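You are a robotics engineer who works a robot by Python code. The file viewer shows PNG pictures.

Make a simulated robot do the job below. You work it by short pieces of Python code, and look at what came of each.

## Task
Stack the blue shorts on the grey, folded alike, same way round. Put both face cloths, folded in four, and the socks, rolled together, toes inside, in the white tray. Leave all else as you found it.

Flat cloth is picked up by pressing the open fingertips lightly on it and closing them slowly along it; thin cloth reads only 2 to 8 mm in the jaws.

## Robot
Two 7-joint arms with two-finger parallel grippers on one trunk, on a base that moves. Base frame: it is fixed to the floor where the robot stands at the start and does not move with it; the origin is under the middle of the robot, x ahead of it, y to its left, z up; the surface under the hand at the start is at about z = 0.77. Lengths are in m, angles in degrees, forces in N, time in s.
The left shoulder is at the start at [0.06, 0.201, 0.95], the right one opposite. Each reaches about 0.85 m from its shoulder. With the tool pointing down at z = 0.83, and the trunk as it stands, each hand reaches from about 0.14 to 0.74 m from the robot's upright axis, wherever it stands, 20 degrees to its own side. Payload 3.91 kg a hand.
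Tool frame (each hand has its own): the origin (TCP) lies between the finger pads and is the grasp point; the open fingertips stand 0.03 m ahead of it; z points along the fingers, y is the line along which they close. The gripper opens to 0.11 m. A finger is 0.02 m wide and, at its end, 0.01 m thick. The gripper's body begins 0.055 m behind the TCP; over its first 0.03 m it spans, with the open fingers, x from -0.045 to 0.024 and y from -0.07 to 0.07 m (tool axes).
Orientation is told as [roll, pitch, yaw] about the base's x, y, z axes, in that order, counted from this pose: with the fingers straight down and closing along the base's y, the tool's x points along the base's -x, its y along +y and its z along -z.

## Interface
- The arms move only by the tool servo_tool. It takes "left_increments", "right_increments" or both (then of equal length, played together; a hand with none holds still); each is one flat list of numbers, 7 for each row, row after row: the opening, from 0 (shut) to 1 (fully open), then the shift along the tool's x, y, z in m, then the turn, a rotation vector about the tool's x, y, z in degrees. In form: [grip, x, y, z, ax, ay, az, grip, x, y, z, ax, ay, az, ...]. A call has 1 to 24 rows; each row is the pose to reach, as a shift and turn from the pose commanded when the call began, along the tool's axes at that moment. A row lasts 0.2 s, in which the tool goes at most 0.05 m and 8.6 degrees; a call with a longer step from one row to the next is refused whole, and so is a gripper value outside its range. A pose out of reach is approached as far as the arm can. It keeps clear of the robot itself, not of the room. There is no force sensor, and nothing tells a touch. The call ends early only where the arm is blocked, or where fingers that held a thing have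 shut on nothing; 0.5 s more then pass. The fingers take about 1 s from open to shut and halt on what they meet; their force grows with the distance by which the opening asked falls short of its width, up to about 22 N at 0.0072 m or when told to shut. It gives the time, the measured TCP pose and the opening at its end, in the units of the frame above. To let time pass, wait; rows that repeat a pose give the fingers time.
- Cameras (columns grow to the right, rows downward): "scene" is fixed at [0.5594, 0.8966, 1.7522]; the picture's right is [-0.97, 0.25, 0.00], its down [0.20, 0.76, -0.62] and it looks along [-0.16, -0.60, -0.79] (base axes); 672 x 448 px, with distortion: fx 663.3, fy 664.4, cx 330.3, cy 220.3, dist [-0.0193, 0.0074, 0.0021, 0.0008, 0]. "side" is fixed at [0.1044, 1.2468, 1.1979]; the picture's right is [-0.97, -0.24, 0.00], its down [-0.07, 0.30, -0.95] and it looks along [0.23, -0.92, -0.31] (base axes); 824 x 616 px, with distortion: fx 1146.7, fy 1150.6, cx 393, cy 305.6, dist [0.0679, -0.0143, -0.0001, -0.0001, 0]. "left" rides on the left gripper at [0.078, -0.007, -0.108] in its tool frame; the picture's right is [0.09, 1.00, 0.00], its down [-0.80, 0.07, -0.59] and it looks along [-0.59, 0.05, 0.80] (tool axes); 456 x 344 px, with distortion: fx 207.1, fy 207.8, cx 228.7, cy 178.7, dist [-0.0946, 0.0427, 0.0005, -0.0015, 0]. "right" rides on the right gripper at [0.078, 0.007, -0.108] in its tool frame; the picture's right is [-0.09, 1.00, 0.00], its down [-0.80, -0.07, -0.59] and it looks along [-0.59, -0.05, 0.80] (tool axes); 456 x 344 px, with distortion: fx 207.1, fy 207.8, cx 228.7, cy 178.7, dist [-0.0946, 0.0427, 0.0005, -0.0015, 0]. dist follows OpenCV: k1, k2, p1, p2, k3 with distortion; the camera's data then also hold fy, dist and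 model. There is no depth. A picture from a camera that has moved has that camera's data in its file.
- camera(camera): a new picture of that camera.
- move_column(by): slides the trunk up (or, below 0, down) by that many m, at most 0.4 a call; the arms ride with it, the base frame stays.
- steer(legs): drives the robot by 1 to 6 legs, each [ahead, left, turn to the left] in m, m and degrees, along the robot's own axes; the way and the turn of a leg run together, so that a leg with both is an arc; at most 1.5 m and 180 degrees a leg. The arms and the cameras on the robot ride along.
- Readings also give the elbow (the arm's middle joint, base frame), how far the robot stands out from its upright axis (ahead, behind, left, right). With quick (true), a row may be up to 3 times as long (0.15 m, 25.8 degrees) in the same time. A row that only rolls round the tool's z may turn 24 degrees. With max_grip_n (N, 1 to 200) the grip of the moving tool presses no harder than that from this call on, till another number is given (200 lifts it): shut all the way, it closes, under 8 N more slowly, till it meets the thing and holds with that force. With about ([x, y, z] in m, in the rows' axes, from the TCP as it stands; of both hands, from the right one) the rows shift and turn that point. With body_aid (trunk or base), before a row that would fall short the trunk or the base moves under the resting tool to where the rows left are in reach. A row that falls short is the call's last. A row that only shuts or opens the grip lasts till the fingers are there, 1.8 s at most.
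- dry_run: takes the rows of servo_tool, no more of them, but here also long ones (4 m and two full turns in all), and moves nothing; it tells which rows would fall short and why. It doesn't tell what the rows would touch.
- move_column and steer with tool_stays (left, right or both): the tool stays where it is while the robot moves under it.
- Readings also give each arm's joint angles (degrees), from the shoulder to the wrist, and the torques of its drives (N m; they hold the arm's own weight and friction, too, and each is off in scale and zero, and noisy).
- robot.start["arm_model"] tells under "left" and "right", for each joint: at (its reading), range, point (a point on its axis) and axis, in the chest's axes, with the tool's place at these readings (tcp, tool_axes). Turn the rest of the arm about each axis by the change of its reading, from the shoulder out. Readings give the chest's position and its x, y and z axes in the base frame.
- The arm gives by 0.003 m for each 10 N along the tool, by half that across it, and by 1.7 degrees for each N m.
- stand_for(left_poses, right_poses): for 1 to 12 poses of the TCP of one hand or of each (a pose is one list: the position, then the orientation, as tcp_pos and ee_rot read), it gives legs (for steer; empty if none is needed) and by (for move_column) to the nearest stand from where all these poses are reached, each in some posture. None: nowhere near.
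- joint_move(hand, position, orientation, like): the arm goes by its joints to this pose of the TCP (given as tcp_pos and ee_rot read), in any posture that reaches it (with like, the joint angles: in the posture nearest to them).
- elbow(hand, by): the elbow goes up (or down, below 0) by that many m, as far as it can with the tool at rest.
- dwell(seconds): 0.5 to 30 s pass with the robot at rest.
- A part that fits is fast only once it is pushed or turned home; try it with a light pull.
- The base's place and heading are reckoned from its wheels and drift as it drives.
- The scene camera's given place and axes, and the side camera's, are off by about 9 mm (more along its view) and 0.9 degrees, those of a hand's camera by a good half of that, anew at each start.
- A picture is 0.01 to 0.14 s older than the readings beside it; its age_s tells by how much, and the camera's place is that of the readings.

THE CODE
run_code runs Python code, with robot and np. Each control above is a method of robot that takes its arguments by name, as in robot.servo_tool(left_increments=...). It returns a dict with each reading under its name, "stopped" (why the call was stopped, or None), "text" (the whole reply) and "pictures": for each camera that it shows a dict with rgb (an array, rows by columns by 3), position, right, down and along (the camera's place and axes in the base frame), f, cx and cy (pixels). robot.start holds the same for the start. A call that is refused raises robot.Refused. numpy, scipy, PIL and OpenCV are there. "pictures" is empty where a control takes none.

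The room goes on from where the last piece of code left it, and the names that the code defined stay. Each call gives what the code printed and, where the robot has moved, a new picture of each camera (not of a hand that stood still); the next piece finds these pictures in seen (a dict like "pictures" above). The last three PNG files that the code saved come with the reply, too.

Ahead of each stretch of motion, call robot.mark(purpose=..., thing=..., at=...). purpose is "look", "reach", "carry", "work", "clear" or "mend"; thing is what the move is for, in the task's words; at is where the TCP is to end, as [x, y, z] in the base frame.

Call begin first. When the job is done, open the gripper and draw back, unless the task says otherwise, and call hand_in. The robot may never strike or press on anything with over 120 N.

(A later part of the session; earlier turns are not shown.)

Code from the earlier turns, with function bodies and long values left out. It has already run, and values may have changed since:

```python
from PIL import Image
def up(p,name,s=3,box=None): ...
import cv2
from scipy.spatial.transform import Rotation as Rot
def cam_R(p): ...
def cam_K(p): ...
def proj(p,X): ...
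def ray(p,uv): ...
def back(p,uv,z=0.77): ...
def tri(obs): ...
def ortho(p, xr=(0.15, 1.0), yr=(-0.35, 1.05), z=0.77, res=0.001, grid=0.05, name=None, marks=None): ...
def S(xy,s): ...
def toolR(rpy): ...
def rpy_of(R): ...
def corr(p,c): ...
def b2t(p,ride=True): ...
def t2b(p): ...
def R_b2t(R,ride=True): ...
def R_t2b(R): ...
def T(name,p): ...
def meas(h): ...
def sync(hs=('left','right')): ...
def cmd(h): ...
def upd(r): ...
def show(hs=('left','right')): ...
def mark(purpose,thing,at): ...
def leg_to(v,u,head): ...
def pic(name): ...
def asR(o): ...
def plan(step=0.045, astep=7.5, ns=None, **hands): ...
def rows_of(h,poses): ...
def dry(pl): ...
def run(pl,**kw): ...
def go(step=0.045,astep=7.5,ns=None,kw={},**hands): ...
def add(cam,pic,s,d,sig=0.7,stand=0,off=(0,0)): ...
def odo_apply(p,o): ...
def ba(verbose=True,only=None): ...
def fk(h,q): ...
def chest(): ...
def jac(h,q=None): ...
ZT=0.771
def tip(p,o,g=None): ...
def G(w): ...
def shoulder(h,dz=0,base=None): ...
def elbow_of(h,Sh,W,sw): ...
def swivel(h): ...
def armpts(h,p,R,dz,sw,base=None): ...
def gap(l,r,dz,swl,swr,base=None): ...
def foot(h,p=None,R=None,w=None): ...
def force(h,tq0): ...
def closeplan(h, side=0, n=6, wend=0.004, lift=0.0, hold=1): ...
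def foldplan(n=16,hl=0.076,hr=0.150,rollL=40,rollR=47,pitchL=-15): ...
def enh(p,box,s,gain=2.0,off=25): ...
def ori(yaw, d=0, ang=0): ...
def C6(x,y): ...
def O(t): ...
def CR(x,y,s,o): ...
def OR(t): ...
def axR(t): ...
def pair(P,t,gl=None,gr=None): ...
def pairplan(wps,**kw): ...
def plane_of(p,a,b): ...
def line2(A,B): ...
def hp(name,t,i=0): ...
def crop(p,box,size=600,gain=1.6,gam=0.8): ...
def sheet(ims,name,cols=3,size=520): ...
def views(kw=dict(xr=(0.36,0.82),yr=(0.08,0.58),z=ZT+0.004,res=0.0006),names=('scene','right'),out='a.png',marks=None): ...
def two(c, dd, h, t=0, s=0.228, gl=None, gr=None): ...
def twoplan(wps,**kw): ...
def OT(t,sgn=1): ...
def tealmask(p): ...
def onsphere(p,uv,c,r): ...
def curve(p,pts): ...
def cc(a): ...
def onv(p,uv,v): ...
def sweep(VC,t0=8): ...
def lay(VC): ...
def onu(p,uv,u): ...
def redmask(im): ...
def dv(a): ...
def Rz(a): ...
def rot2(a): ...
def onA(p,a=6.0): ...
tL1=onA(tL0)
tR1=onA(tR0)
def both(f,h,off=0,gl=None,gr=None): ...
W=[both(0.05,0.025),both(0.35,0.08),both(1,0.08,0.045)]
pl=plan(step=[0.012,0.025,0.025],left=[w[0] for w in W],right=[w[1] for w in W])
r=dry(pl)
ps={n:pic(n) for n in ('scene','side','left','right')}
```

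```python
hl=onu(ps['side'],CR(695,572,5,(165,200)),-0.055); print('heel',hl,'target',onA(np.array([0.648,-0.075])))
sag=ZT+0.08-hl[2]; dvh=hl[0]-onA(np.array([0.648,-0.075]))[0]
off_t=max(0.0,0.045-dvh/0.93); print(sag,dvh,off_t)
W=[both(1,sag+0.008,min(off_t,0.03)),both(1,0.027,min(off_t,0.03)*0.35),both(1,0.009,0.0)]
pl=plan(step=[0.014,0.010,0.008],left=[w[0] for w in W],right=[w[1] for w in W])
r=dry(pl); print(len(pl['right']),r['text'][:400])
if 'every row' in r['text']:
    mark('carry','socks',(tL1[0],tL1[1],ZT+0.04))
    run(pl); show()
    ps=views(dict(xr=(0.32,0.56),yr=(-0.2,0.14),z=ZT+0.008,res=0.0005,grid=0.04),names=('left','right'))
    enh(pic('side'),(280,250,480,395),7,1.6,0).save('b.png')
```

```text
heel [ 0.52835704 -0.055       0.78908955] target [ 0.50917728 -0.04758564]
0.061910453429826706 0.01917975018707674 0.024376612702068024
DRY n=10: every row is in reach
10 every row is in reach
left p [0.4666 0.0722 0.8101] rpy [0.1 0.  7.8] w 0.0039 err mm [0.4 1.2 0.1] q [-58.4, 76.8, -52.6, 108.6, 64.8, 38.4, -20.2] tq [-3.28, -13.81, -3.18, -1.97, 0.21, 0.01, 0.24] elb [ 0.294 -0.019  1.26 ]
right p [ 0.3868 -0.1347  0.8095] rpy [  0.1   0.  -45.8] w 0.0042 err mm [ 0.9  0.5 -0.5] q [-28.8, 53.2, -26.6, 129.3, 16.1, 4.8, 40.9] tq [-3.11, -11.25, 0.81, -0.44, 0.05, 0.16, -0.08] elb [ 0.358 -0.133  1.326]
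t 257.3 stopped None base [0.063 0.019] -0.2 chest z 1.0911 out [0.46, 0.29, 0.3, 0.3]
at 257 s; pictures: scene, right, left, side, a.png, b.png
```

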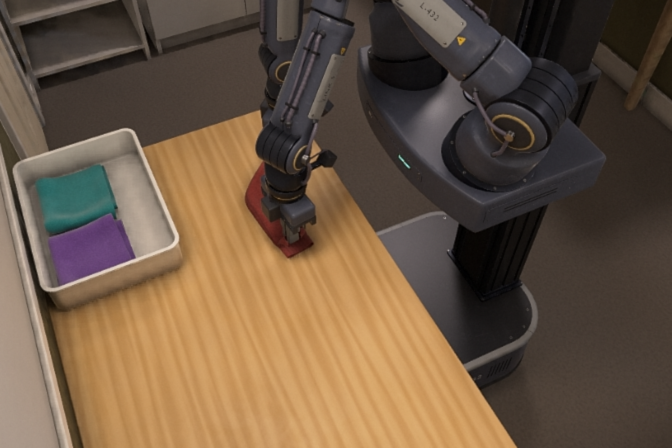

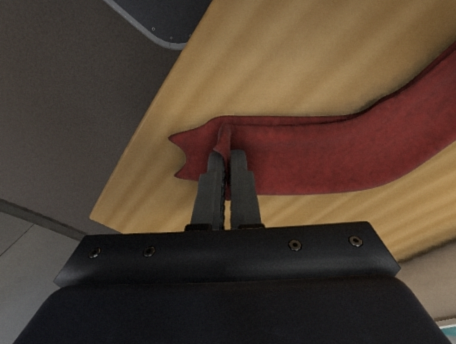

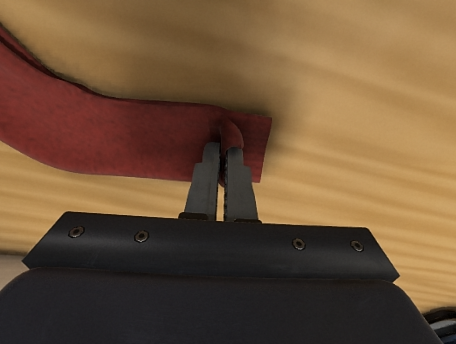

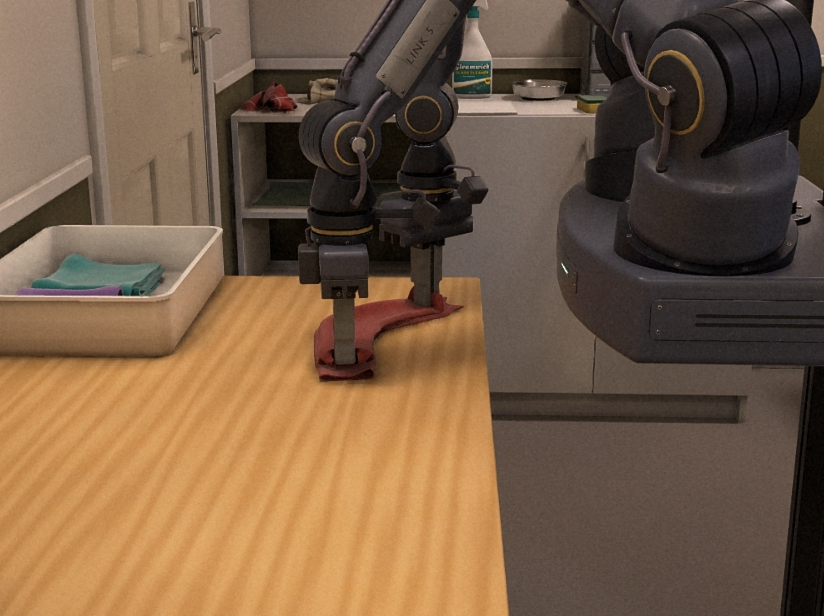

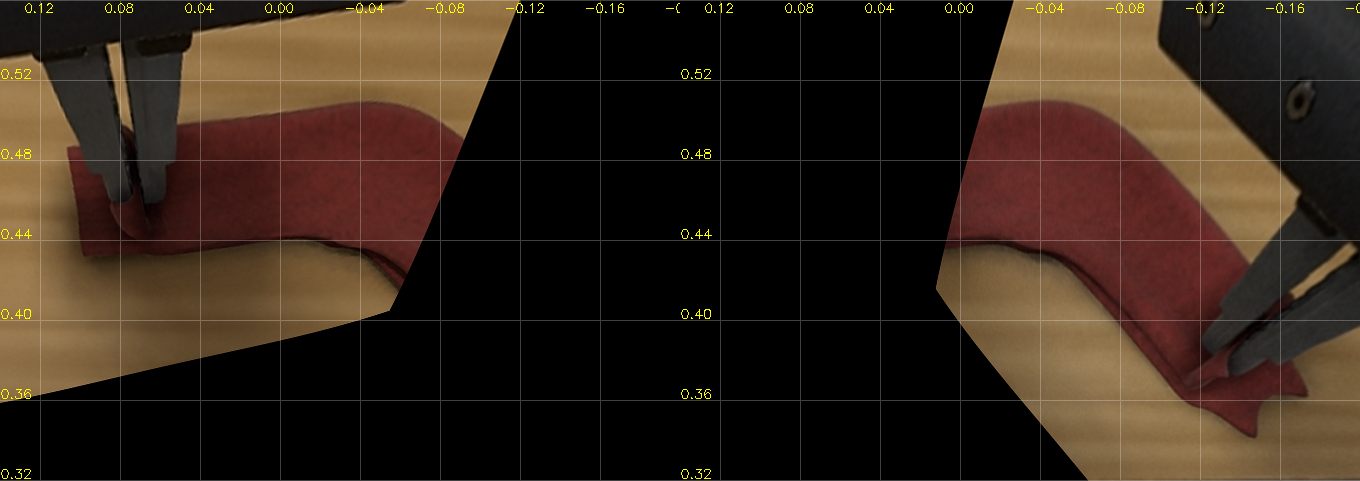

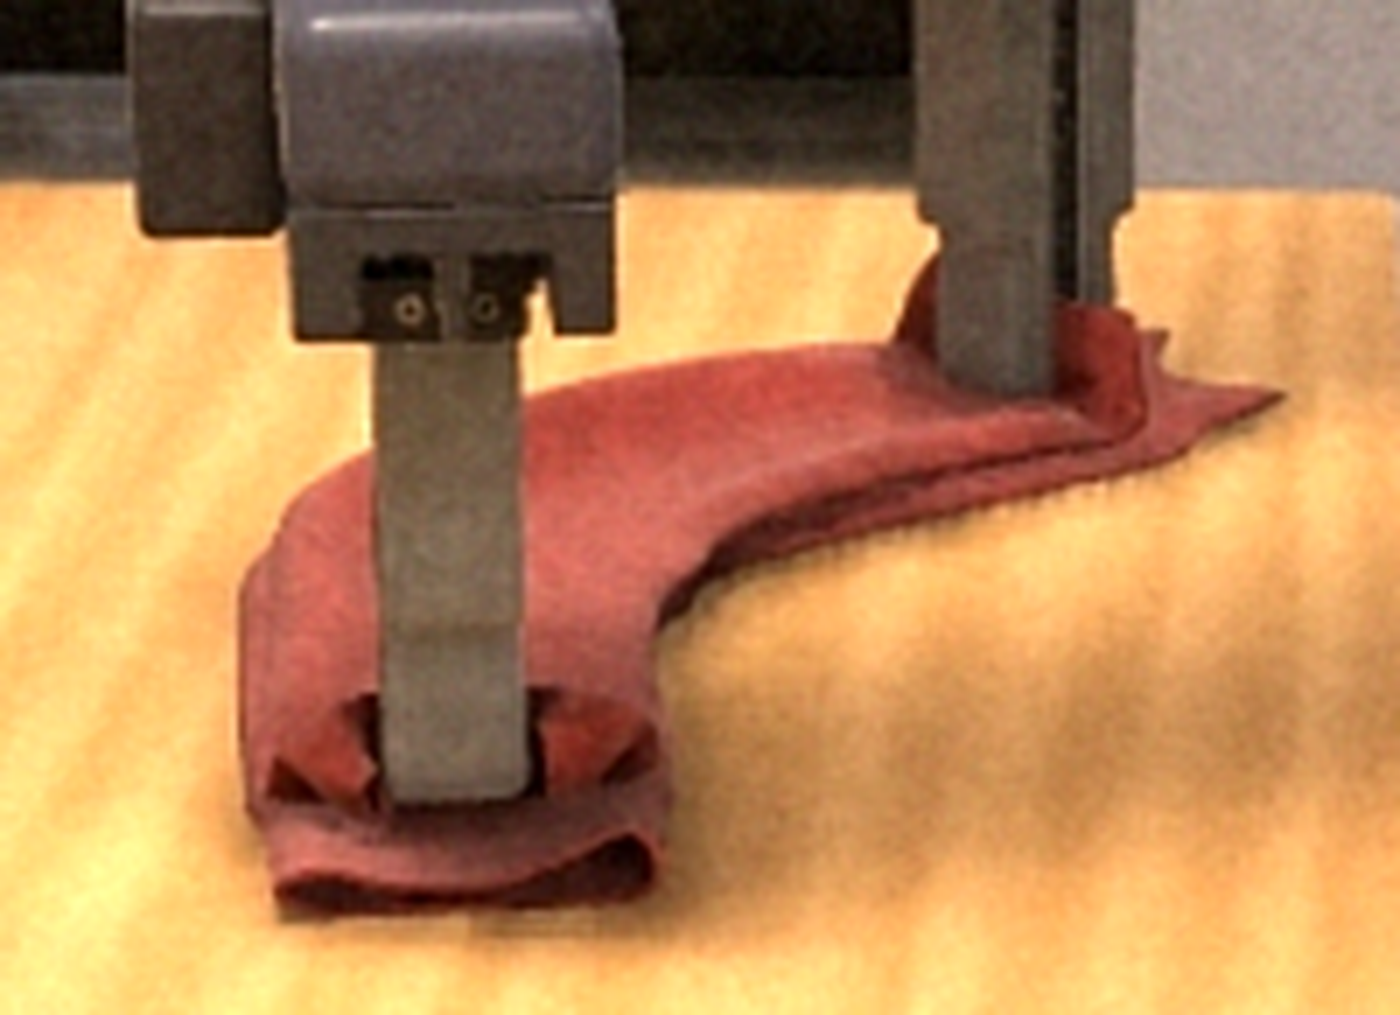

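```python
def openplan(h,side,w1,n=4,w0=0.004,lift=0.0,hold=1):
    # side as in closeplan: that finger stays put
    p,R=cmd(h); out=[]
    for i in range(1,n+hold+1):
        s=min(1,i/n); sl=min(1,max(0,(i-1)/n))
        out.append((p-R[:,1]*side*(w1-w0)/2*sl+[0,0,lift*sl],R,G(w0+(w1-w0)*s)))
    return out
mark('clear','socks',(tR1[0]-0.015,tR1[1]-0.015,ZT+0.10))
plL=openplan('left',-1,0.044,lift=0.003); plR=openplan('right',1,0.046,lift=0.004)
for k in (1,2,3): plL.append(plL[-1]); plR.append((plR[4][0]+[0,0,0.02*k],plR[4][1],plR[4][2]))
run({'left':plL,'right':plR}); show()
ps={n:pic(n) for n in ('side','left','right')}
a=enh(ps['left'],(140,80,320,220),5,2.2,0); b=enh(ps['right'],(140,60,320,200),5,2.2,0)
Image.fromarray(np.hstack([np.array(a),np.array(b)])).save('a.png')
enh(ps['side'],(280,250,480,395),7,1.6,0).save('b.png')
```

```text
left p [0.4635 0.0919 0.8134] rpy [ 0.  -0.2  7.9] w 0.0439 err mm [0.2 1.  0.4] q [-56.3, 74.6, -52.6, 111.0, 65.2, 36.7, -24.2] tq [-3.65, -12.77, -3.11, -2.68, 0.11, 0.11, 0.27] elb [ 0.302 -0.006  1.269]
right p [ 0.3707 -0.1495  0.8737] rpy [  0.1   0.2 -45.9] w 0.0461 err mm [-0.   0.3 -0.3] q [-39.2, 40.2, -37.3, 134.6, 13.3, 14.9, 41.1] tq [-2.54, -7.37, 0.41, -2.02, 0.05, 0.09, -0.1] elb [ 0.289 -0.144  1.381]
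t 259.8 stopped None base [0.063 0.019] -0.2 chest z 1.0911 out [0.46, 0.29, 0.3, 0.3]
at 260 s; pictures: scene, right, left, side, a.png, b.png
```

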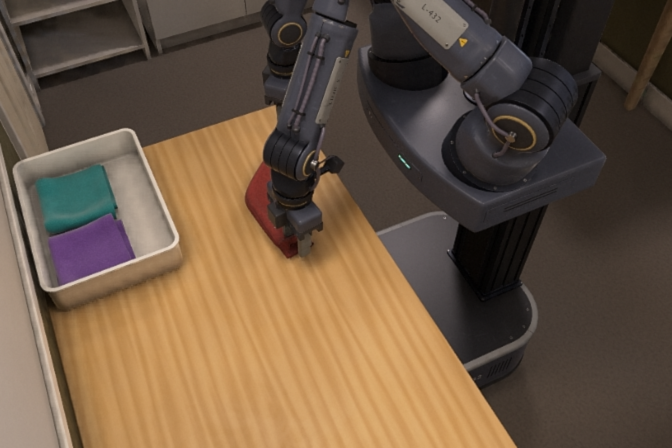

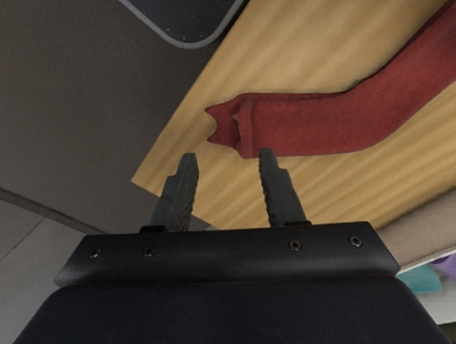

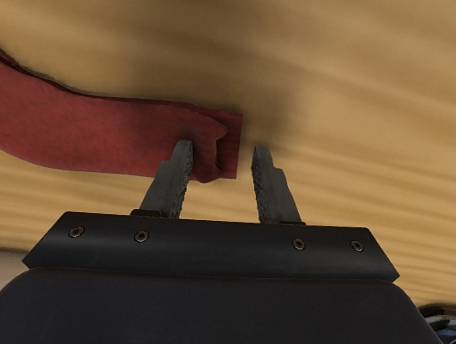

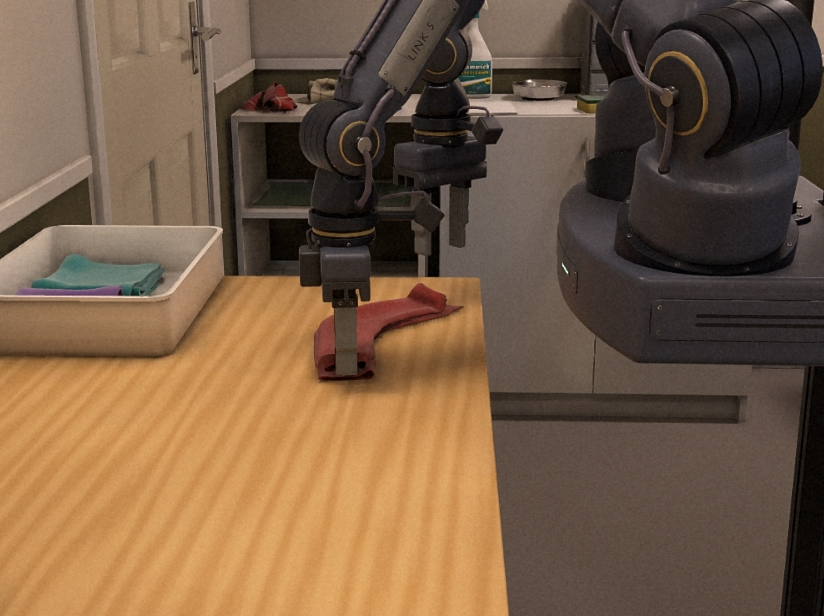

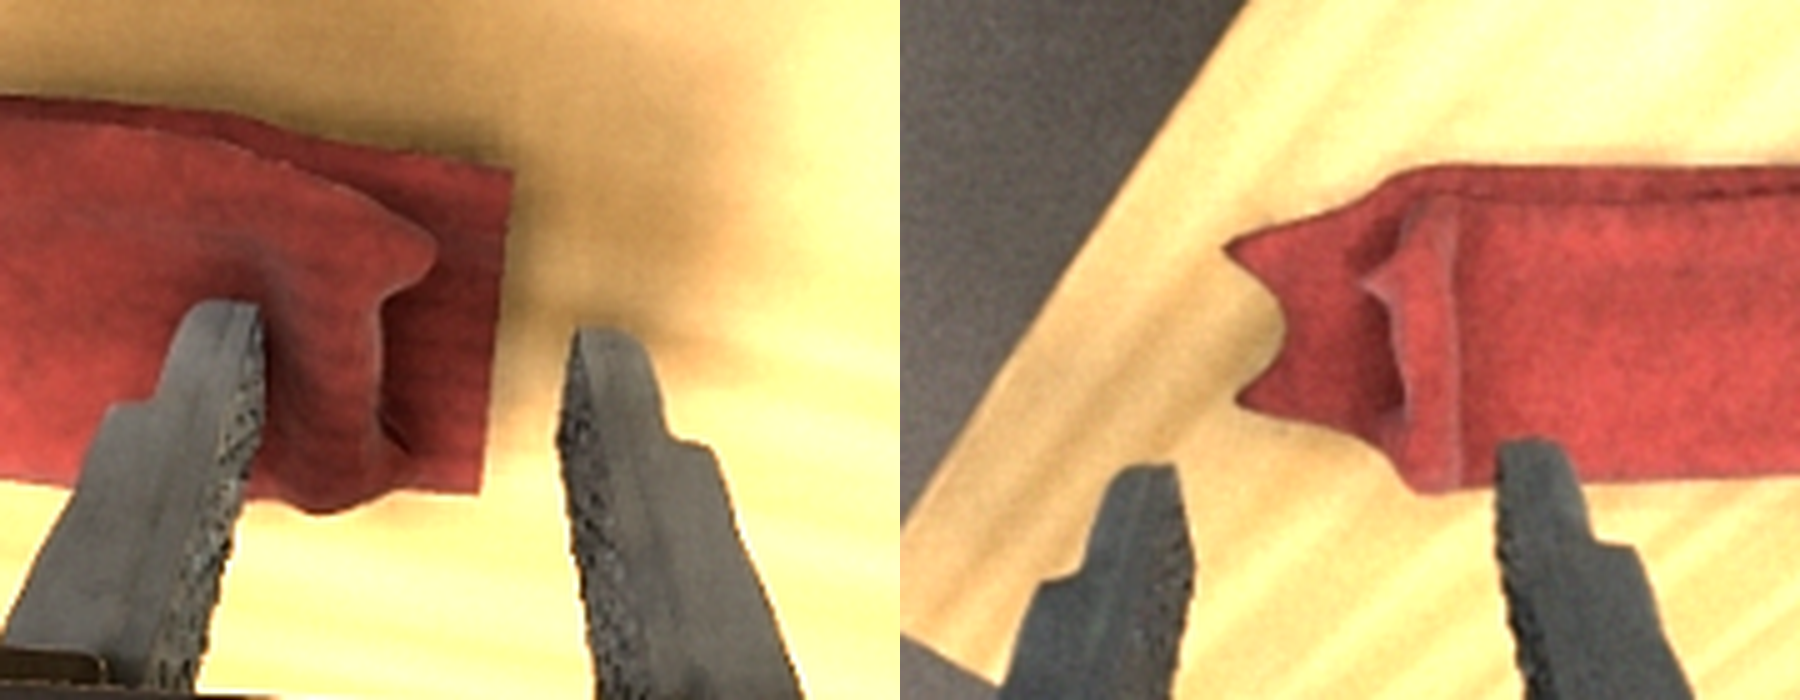

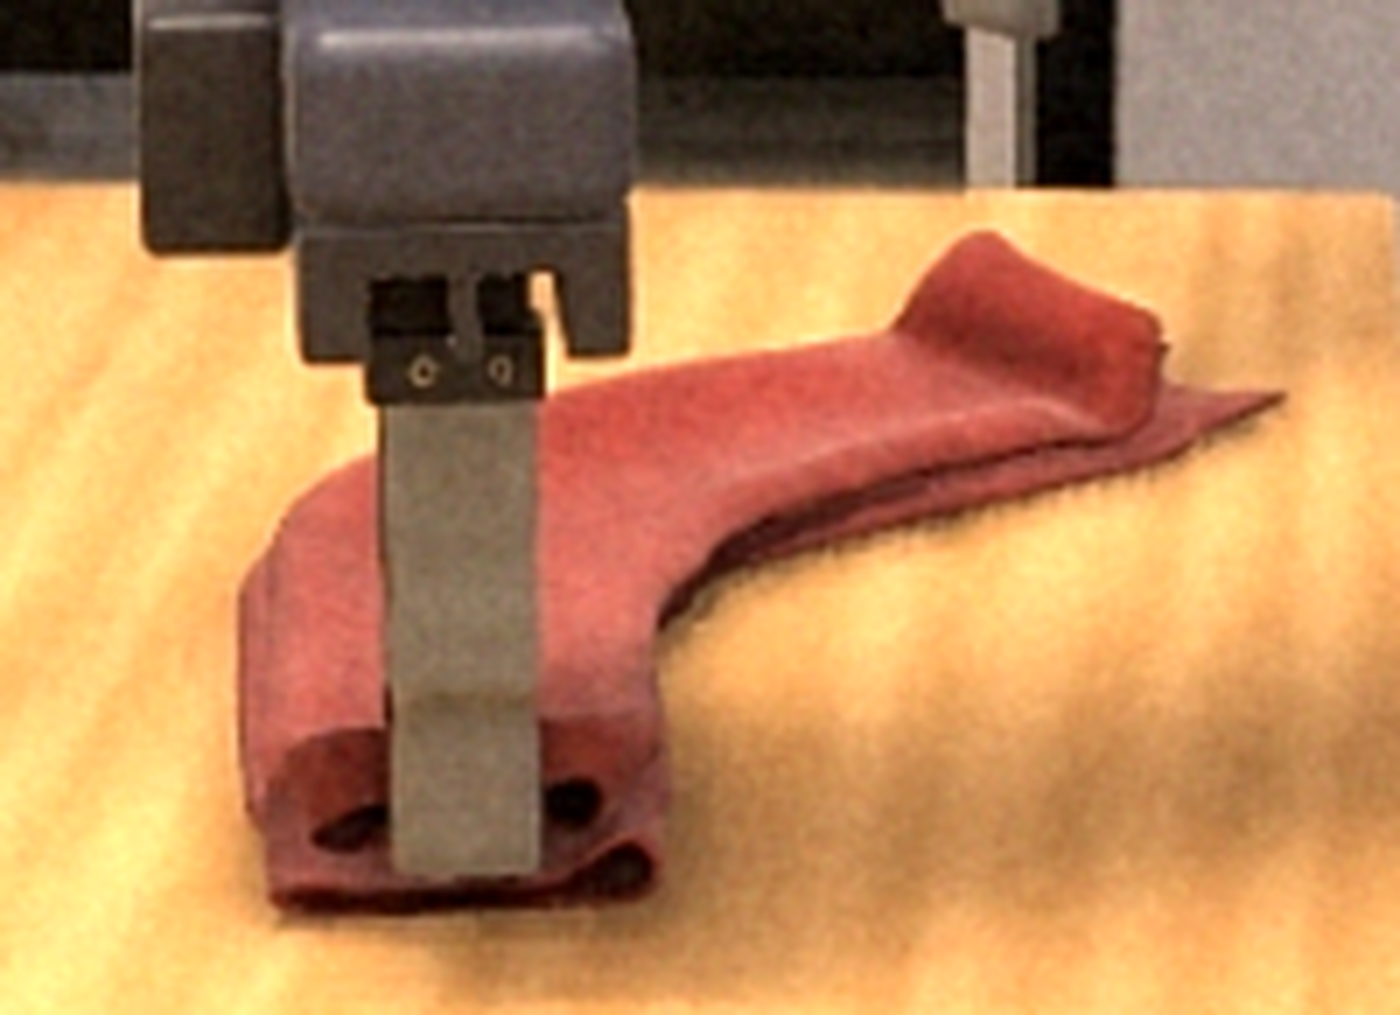

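```python
def MR(a,pitch,roll=0):
    # mandrel pose: fingers along azimuth a, pitched up, camera below at roll 0
    return ori(a,a,90+pitch)@Rot.from_euler('z',roll,degrees=True).as_matrix()
def dryw(**hands):
    pl={h:[(np.array(w[0]),asR(w[1]),0.0 if w[2] is None else w[2]) for w in ws] for h,ws in hands.items()}
    return robot.dry_run(**{h+'_increments':rows_of(h,ps) for h,ps in pl.items()})['text']
def seq(a,N,P=(0.45,0.15,1.02),P2=(0.45,0.12,1.04),pitch=40):
    w=[tip((0.42,-0.10,0.93),ori(0,90,20)),tip((0.44,-0.02,0.97),ori(50,a,60)),tip((0.45,0.06,0.98),MR(a,10)),tip(P,MR(a,pitch)),tip(P2,MR(a,0,20))]
    for r_ in np.linspace(20,N,9)[1:]: w.append(tip(P2,MR(a,0,r_)))
    return w
for a in (90,60):
    for N in (290,330,380):
        w=seq(a,N); L=[tip((0.46,0.2,1.0),ori(-30))]+[tip((0.45,0.2,1.25),ori(-82,-90,15))]*(len(w)-1)
        try: print(a,N,dryw(left=L,right=w)[:330])
        except Exception as e: print(a,N,'ERR',e)
```

```text
90 290 every row is in reach
90 330 every row is in reach
90 380 every row is in reach
60 290 right hand would fall short: row 13 (row 13: joint 5 at its end (1 is at the shoulder); short by 0.001 m and 42.0 degrees; the last pose is in reach with the trunk moved by -0.3 m; with body_aid the robot looks for a place from which the rows are in reach)
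60 330 right hand would fall short: row 12, 13 (row 12: joint 5 at its end (1 is at the shoulder); short by 0.002 m and 43.0 degrees; the last pose is in reach with the trunk moved by -0.3 m; with body_aid the robot looks for a place from which the rows are in reach)
60 380 right hand would fall short: row 11, 12, 13 (row 11: joint 5 at its end (1 is at the shoulder); short by 0.002 m and 43.0 degrees; the last pose is in reach with the trunk moved by -0.4 m; with body_aid the robot looks for a place from which the rows are in reach)
at 260 s; pictures: scene, side
```

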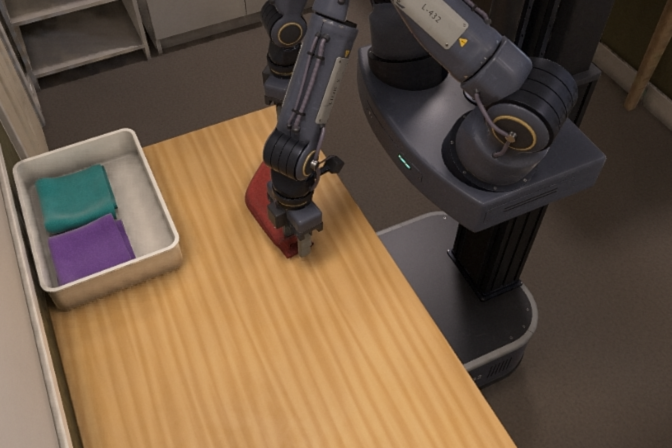

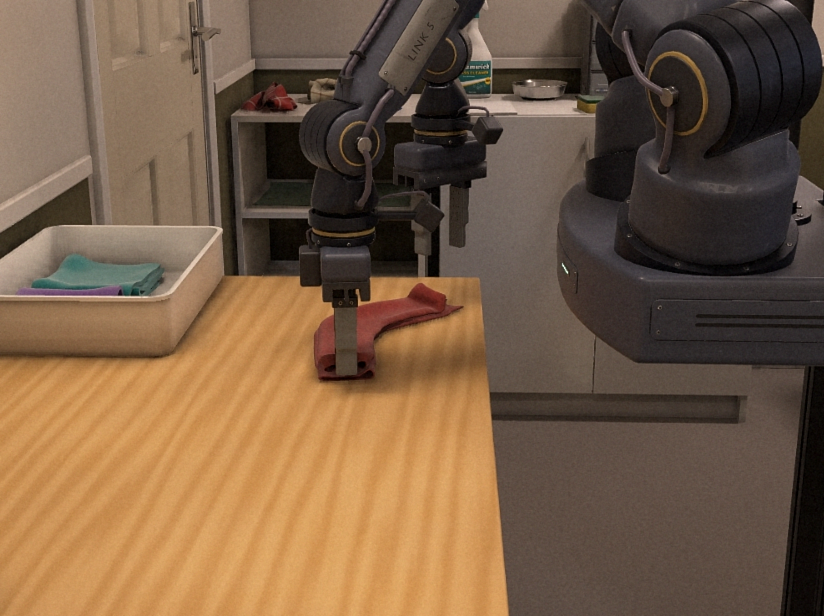

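```python
c_=cmd('left')[0][:2]+dv(-82)*0.005
mark('reach','socks, both cuffs',(c_[0],c_[1],ZT+0.032))
go(step=0.006,left=[tip((c_[0],c_[1],ZT+0.0018),ori(8,-82,2),G(0.044))]); show()
run({'left':closeplan('left',-1,n=7,wend=0.008,hold=4)},max_grip_n=12); show()
ps={n:pic(n) for n in ('side','left')}
a=enh(ps['left'],(140,80,320,220),5,2.2,0); b=enh(ps['side'],(290,295,400,395),7,1.8,0)
Image.fromarray(np.hstack([np.array(a),np.array(b)])).save('a.png')
```

```text
left p [0.4641 0.0883 0.803 ] rpy [-2.   0.1  7.9] w 0.0439 err mm [0.1 1.3 0.2] q [-54.1, 74.8, -50.6, 110.6, 68.1, 35.7, -27.3] tq [-3.18, -12.22, -2.23, -2.0, 0.16, 0.18, 0.16] elb [0.312 0.    1.265]
right p [ 0.3709 -0.1494  0.8734] rpy [  0.    0.2 -45.9] w 0.0461 err mm [ 0.1  0.4 -0.6] q [-39.3, 40.2, -37.3, 134.6, 13.3, 14.9, 41.1] tq [-3.21, -8.02, 0.3, -1.77, 0.07, 0.07, -0.1] elb [ 0.289 -0.144  1.381]
t 261.2 stopped None base [0.063 0.019] -0.2 chest z 1.0908 out [0.46, 0.29, 0.3, 0.3]
left p [0.4661 0.07   0.8037] rpy [-1.8  0.2  8.1] w 0.006 err mm [-0.3  0.8  0.3] q [-56.4, 76.0, -50.5, 108.7, 66.8, 36.9, -22.7] tq [-3.79, -12.53, -2.31, -2.23, 0.25, 0.17, 0.22] elb [ 0.302 -0.011  1.262]
right p [ 0.3709 -0.1494  0.8734] rpy [  0.    0.2 -45.9] w 0.0461 err mm [ 0.1  0.4 -0.6] q [-39.3, 40.3, -37.3, 134.6, 13.3, 15.0, 41.1] tq [-3.04, -7.83, 0.54, -1.59, -0.01, 0.13, -0.04] elb [ 0.289 -0.144  1.381]
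t 263.9 stopped None base [0.063 0.019] -0.2 chest z 1.0907 out [0.46, 0.29, 0.3, 0.3]
at 264 s; pictures: scene, left, side, a.png
```

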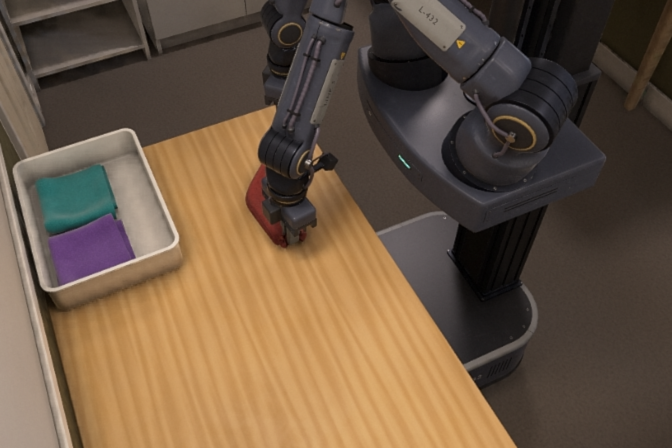

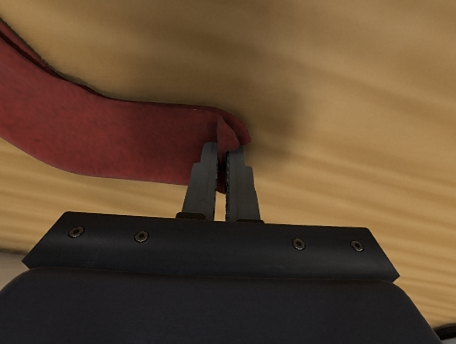

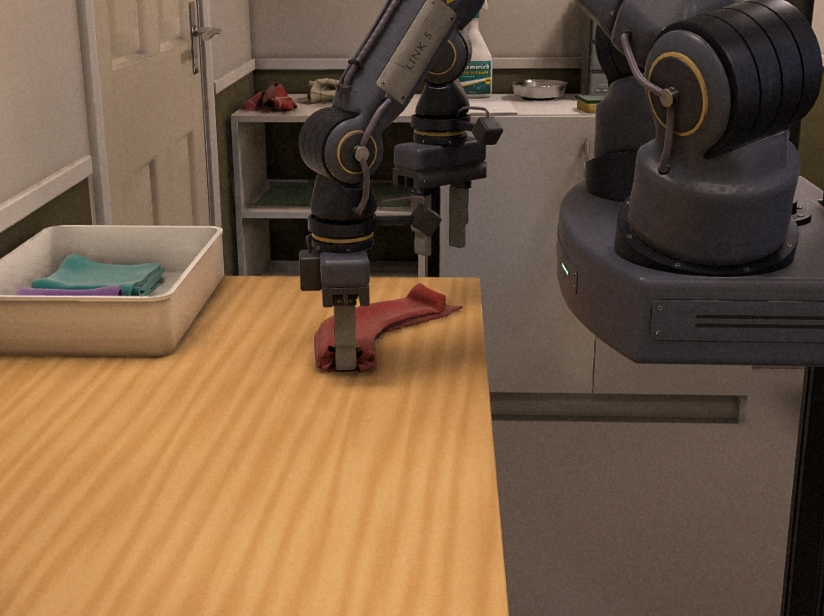

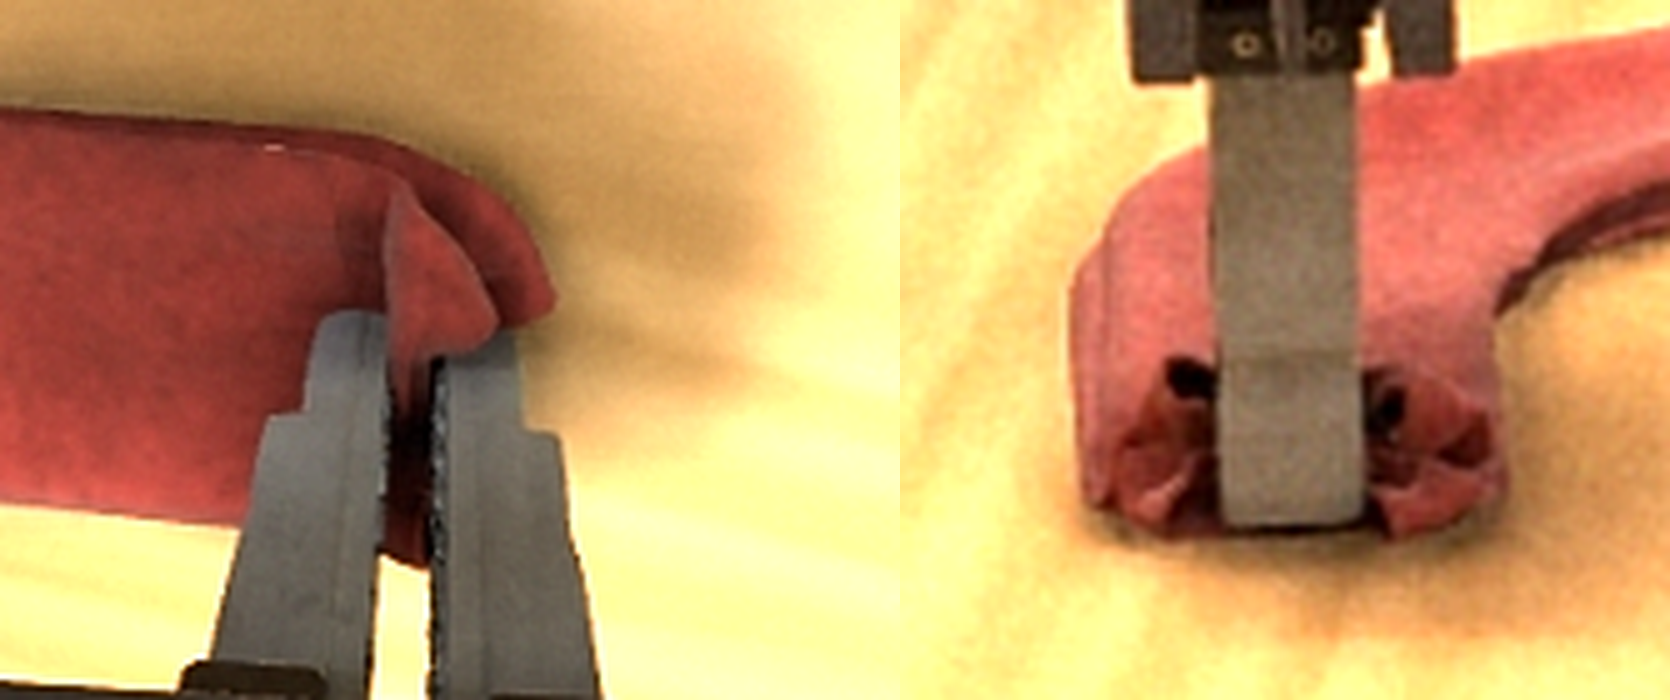

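```python
Lw=[tip((0.466,0.06,ZT+0.05),ori(8)),tip((0.455,0.05,ZT+0.20),ori(3)),tip((0.455,0.12,ZT+0.36),ori(-35,-90,6)),tip((0.46,0.19,ZT+0.50),ori(-82,-90,17))]
Rw=[tip((0.38,-0.16,0.87),ori(-35),G(0.046)),tip((0.42,-0.18,0.94),ori(0,90,15),G(0.05)),tip((0.45,-0.10,0.98),ori(48,90,52),G(0.055)),tip((0.46,0.03,1.01),MR(90,0),G(0.06))]
pl=plan(step=[0.017,0.03,0.035,0.035],astep=7.8,left=Lw,right=Rw)
r=dry(pl); print(len(pl['right']),r['text'][:400])
if 'every row' in r['text']:
    mark('work','socks',(0.46,0.2,ZT+0.53))
    n1=9
    ok=run({h:v[:n1] for h,v in pl.items()}); show()
    enh(pic('side'),(250,150,480,395),4,1.6,0).save('b.png')
```

```text
DRY n=25: every row is in reach
25 every row is in reach
left p [0.4548 0.0507 1.0008] rpy [-0.2 -0.1  2.9] w 0.006 err mm [-0.2  0.7 -0.2] q [-78.7, 59.9, -73.9, 106.9, 42.6, 62.9, -6.6] tq [-2.63, -9.56, -3.51, -4.92, 0.14, 0.09, 0.18] elb [0.178 0.007 1.348]
right p [ 0.4214 -0.1874  0.9687] rpy [14.9 -0.1  0.3] w 0.0502 err mm [ 1.4  0.4 -0.3] q [-18.0, 17.7, -25.9, 122.4, 3.8, 41.1, -10.3] tq [-3.47, -6.63, 1.68, -3.65, 0.15, 0.07, 0.01] elb [ 0.218 -0.266  1.404]
t 266.3 stopped None base [0.063 0.019] -0.2 chest z 1.0901 out [0.44, 0.29, 0.29, 0.34]
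at 266 s; pictures: scene, right, left, side, b.png
```

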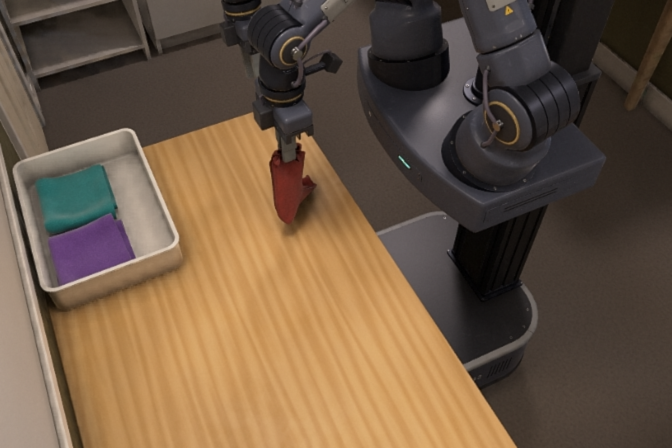

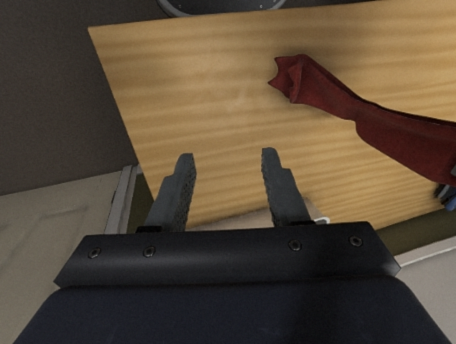

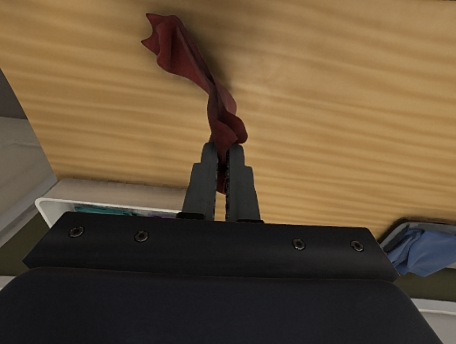

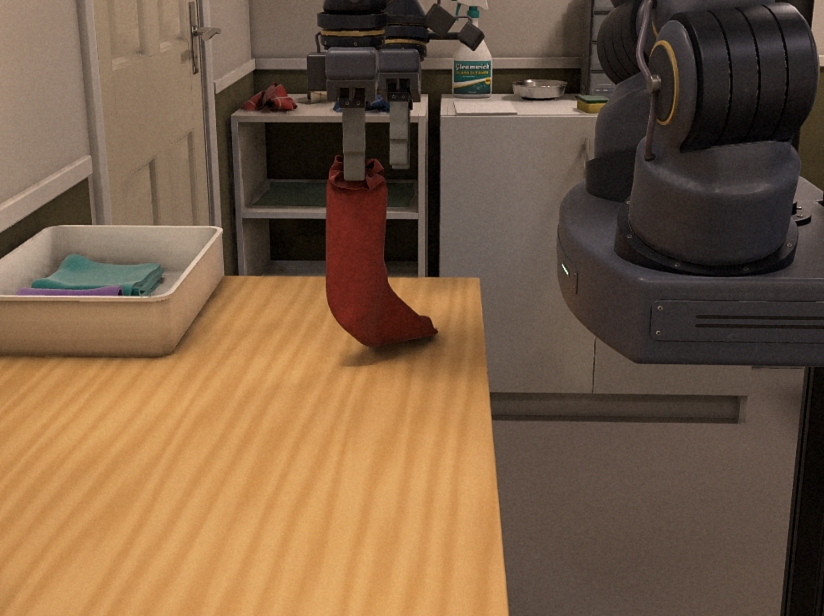

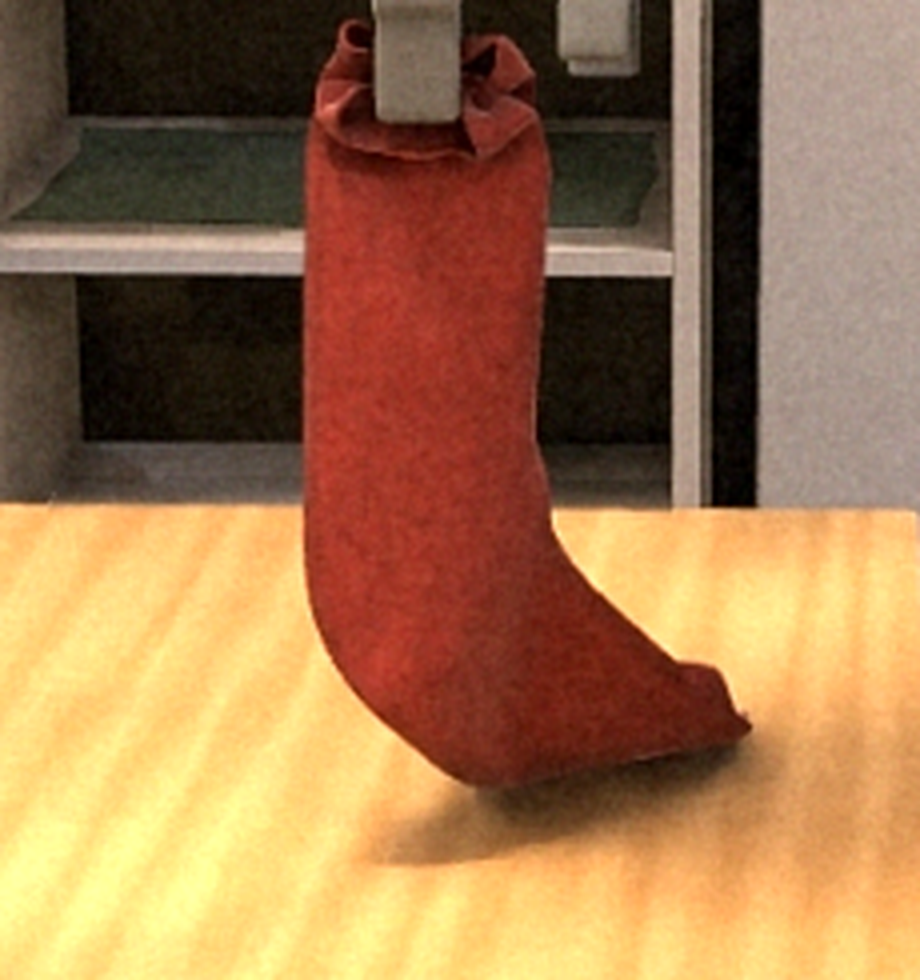

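```python
ok=run({h:v[n1:] for h,v in pl.items()}); show()
ps={n:pic(n) for n in ('scene','side','left','right')}
enh(ps['right'],(100,0,380,260),4,1.6,0).save('a.png')
```

```text
left p [0.4595 0.1998 1.299 ] rpy [ -2.4 -16.7 -81.6] w 0.0059 err mm [-0.5  1.  -0.7] q [-70.9, 16.0, -73.0, 71.8, 12.4, 102.8, -80.4] tq [-2.92, -1.17, 0.48, -6.81, 0.39, 0.0, 0.3] elb [0.153 0.247 1.427]
code103:1: UserWarning: Gimbal lock detected. Setting third angle to zero since it is not possible to uniquely determine all angles.
  ok=run({h:v[n1:] for h,v in pl.items()}); show()
right p [4.6090e-01 9.0000e-04 1.0095e+00] rpy [ 90. -90.   0.] w 0.0592 err mm [ 0.9  0.9 -0.5] q [25.2, 50.1, 21.5, 115.2, 66.3, 59.3, -157.0] tq [-3.66, -13.05, 4.75, -0.92, 0.45, 1.2, 0.01] elb [ 0.354 -0.364  1.257]
t 270.0 stopped None base [0.063 0.019] -0.2 chest z 1.0913 out [0.46, 0.29, 0.32, 0.46]
at 270 s; pictures: scene, right, left, side, a.png
```

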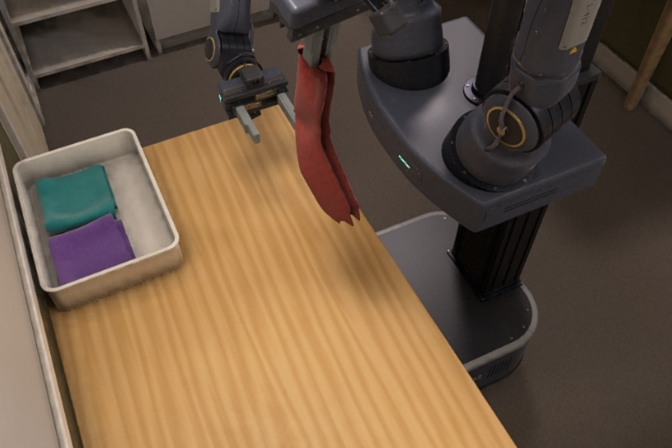

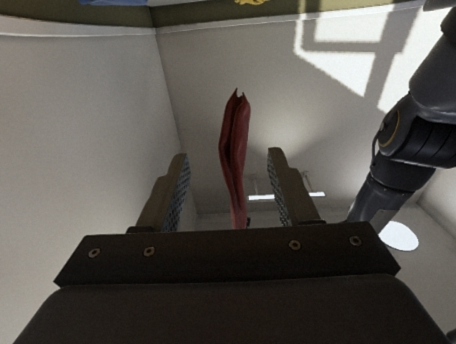

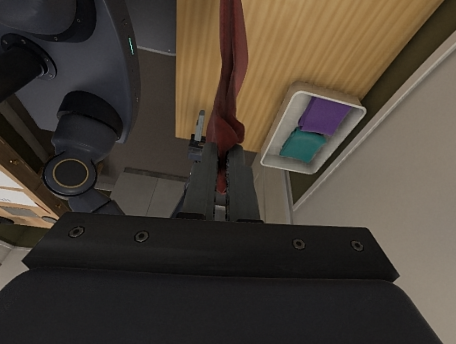

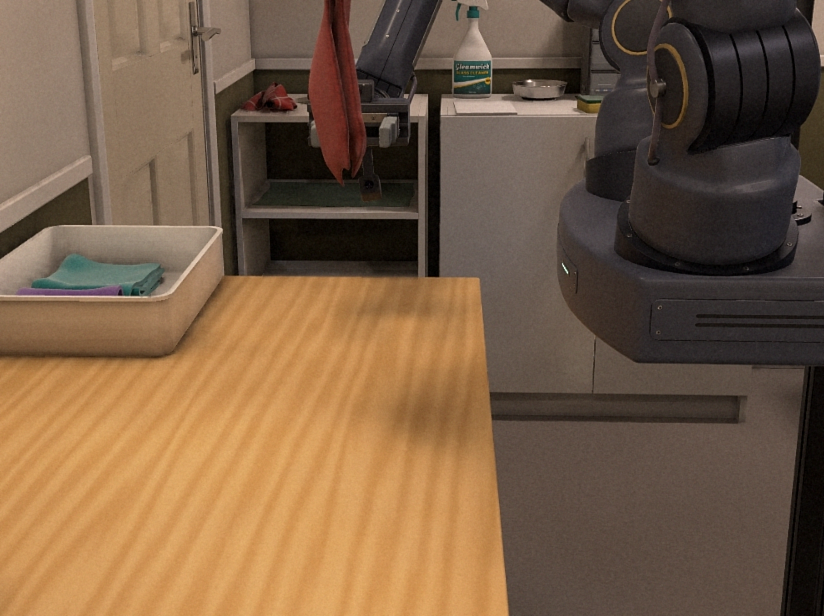

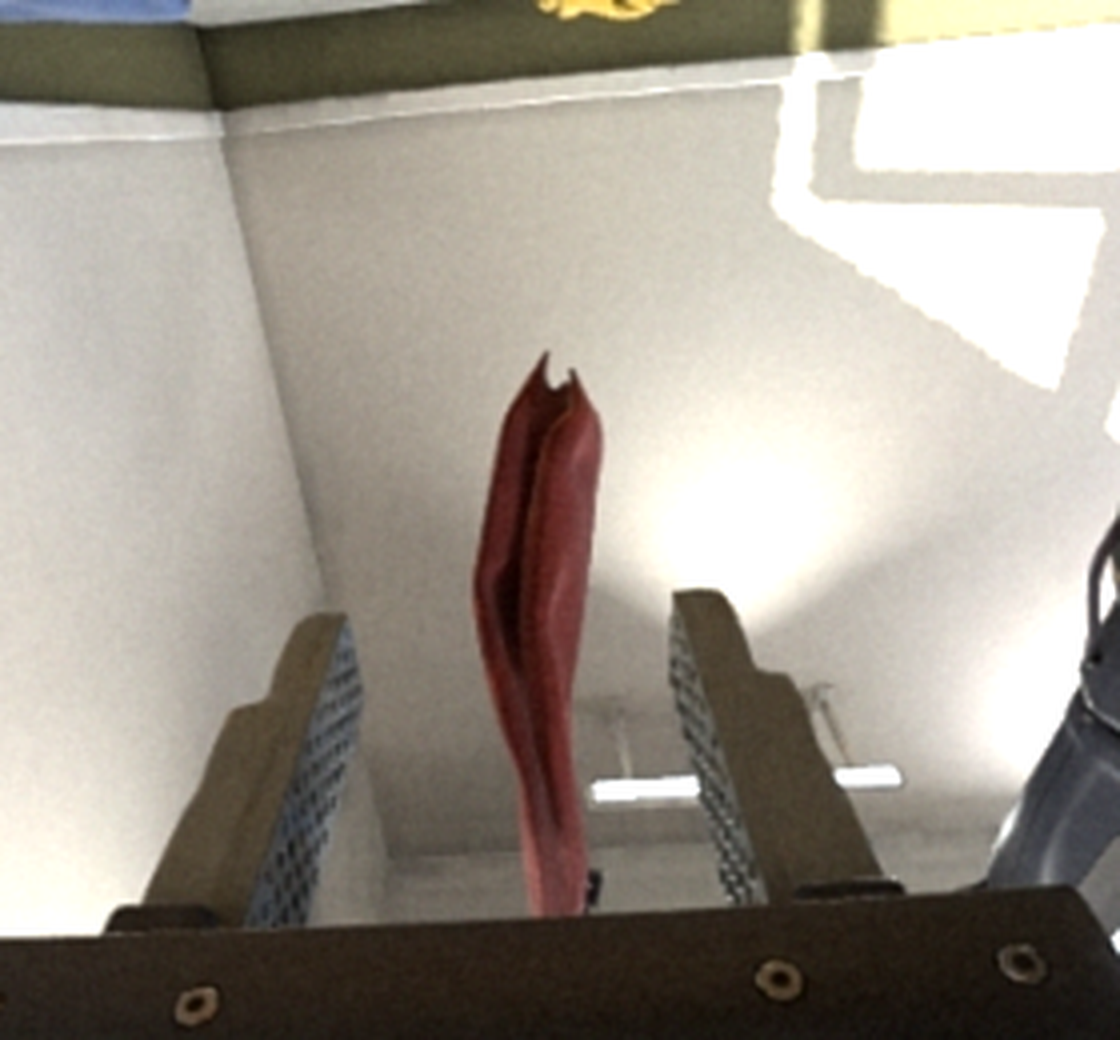

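```python
ps={n:pic(n) for n in ('scene','side','left','right')}
a=enh(ps['scene'],(280,40,380,235),5,1.8,0); b=enh(ps['side'],(290,0,385,195),5,1.8,0); c=enh(ps['right'],(200,70,270,192),8,2.0,0)
Image.fromarray(np.hstack([np.array(a)[:975],np.array(b)[:975],np.array(c)[:975]])).save('a.png'); print(a.width,b.width)
def planev(p,v,ur,zr,res=0.0004,grid=0.02):
    us=np.arange(ur[1],ur[0],-res); zs=np.arange(zr[1],zr[0],-res); U,Z=np.meshgrid(us,zs)
    uv=proj(p,np.stack([np.full(U.size,v),U.ravel(),Z.ravel()],1)).reshape(U.shape+(2,)).astype(np.float32)
    im=cv2.remap(np.ascontiguousarray(p['rgb']),uv[...,0],uv[...,1],cv2.INTER_CUBIC)
    for z in np.arange(np.ceil(zr[0]/grid)*grid,zr[1],grid): r=int((zr[1]-z)/res); cv2.putText(im,'%.2f'%z,(0,r),0,0.4,(255,255,0),1); cv2.line(im,(0,r),(40,r),(255,255,255),1)
    for u in np.arange(np.ceil(ur[0]/grid)*grid,ur[1],grid): c=int((ur[1]-u)/res); cv2.putText(im,'%.2f'%u,(c-14,12),0,0.4,(255,255,0),1); cv2.line(im,(c,14),(c,30),(255,255,255),1)
    return im
Image.fromarray(planev(ps['scene'],0.465,(0.08,0.34),(0.98,1.31))).save('b.png')
```

```text
500 475
at 272 s; pictures: a.png, b.png
```

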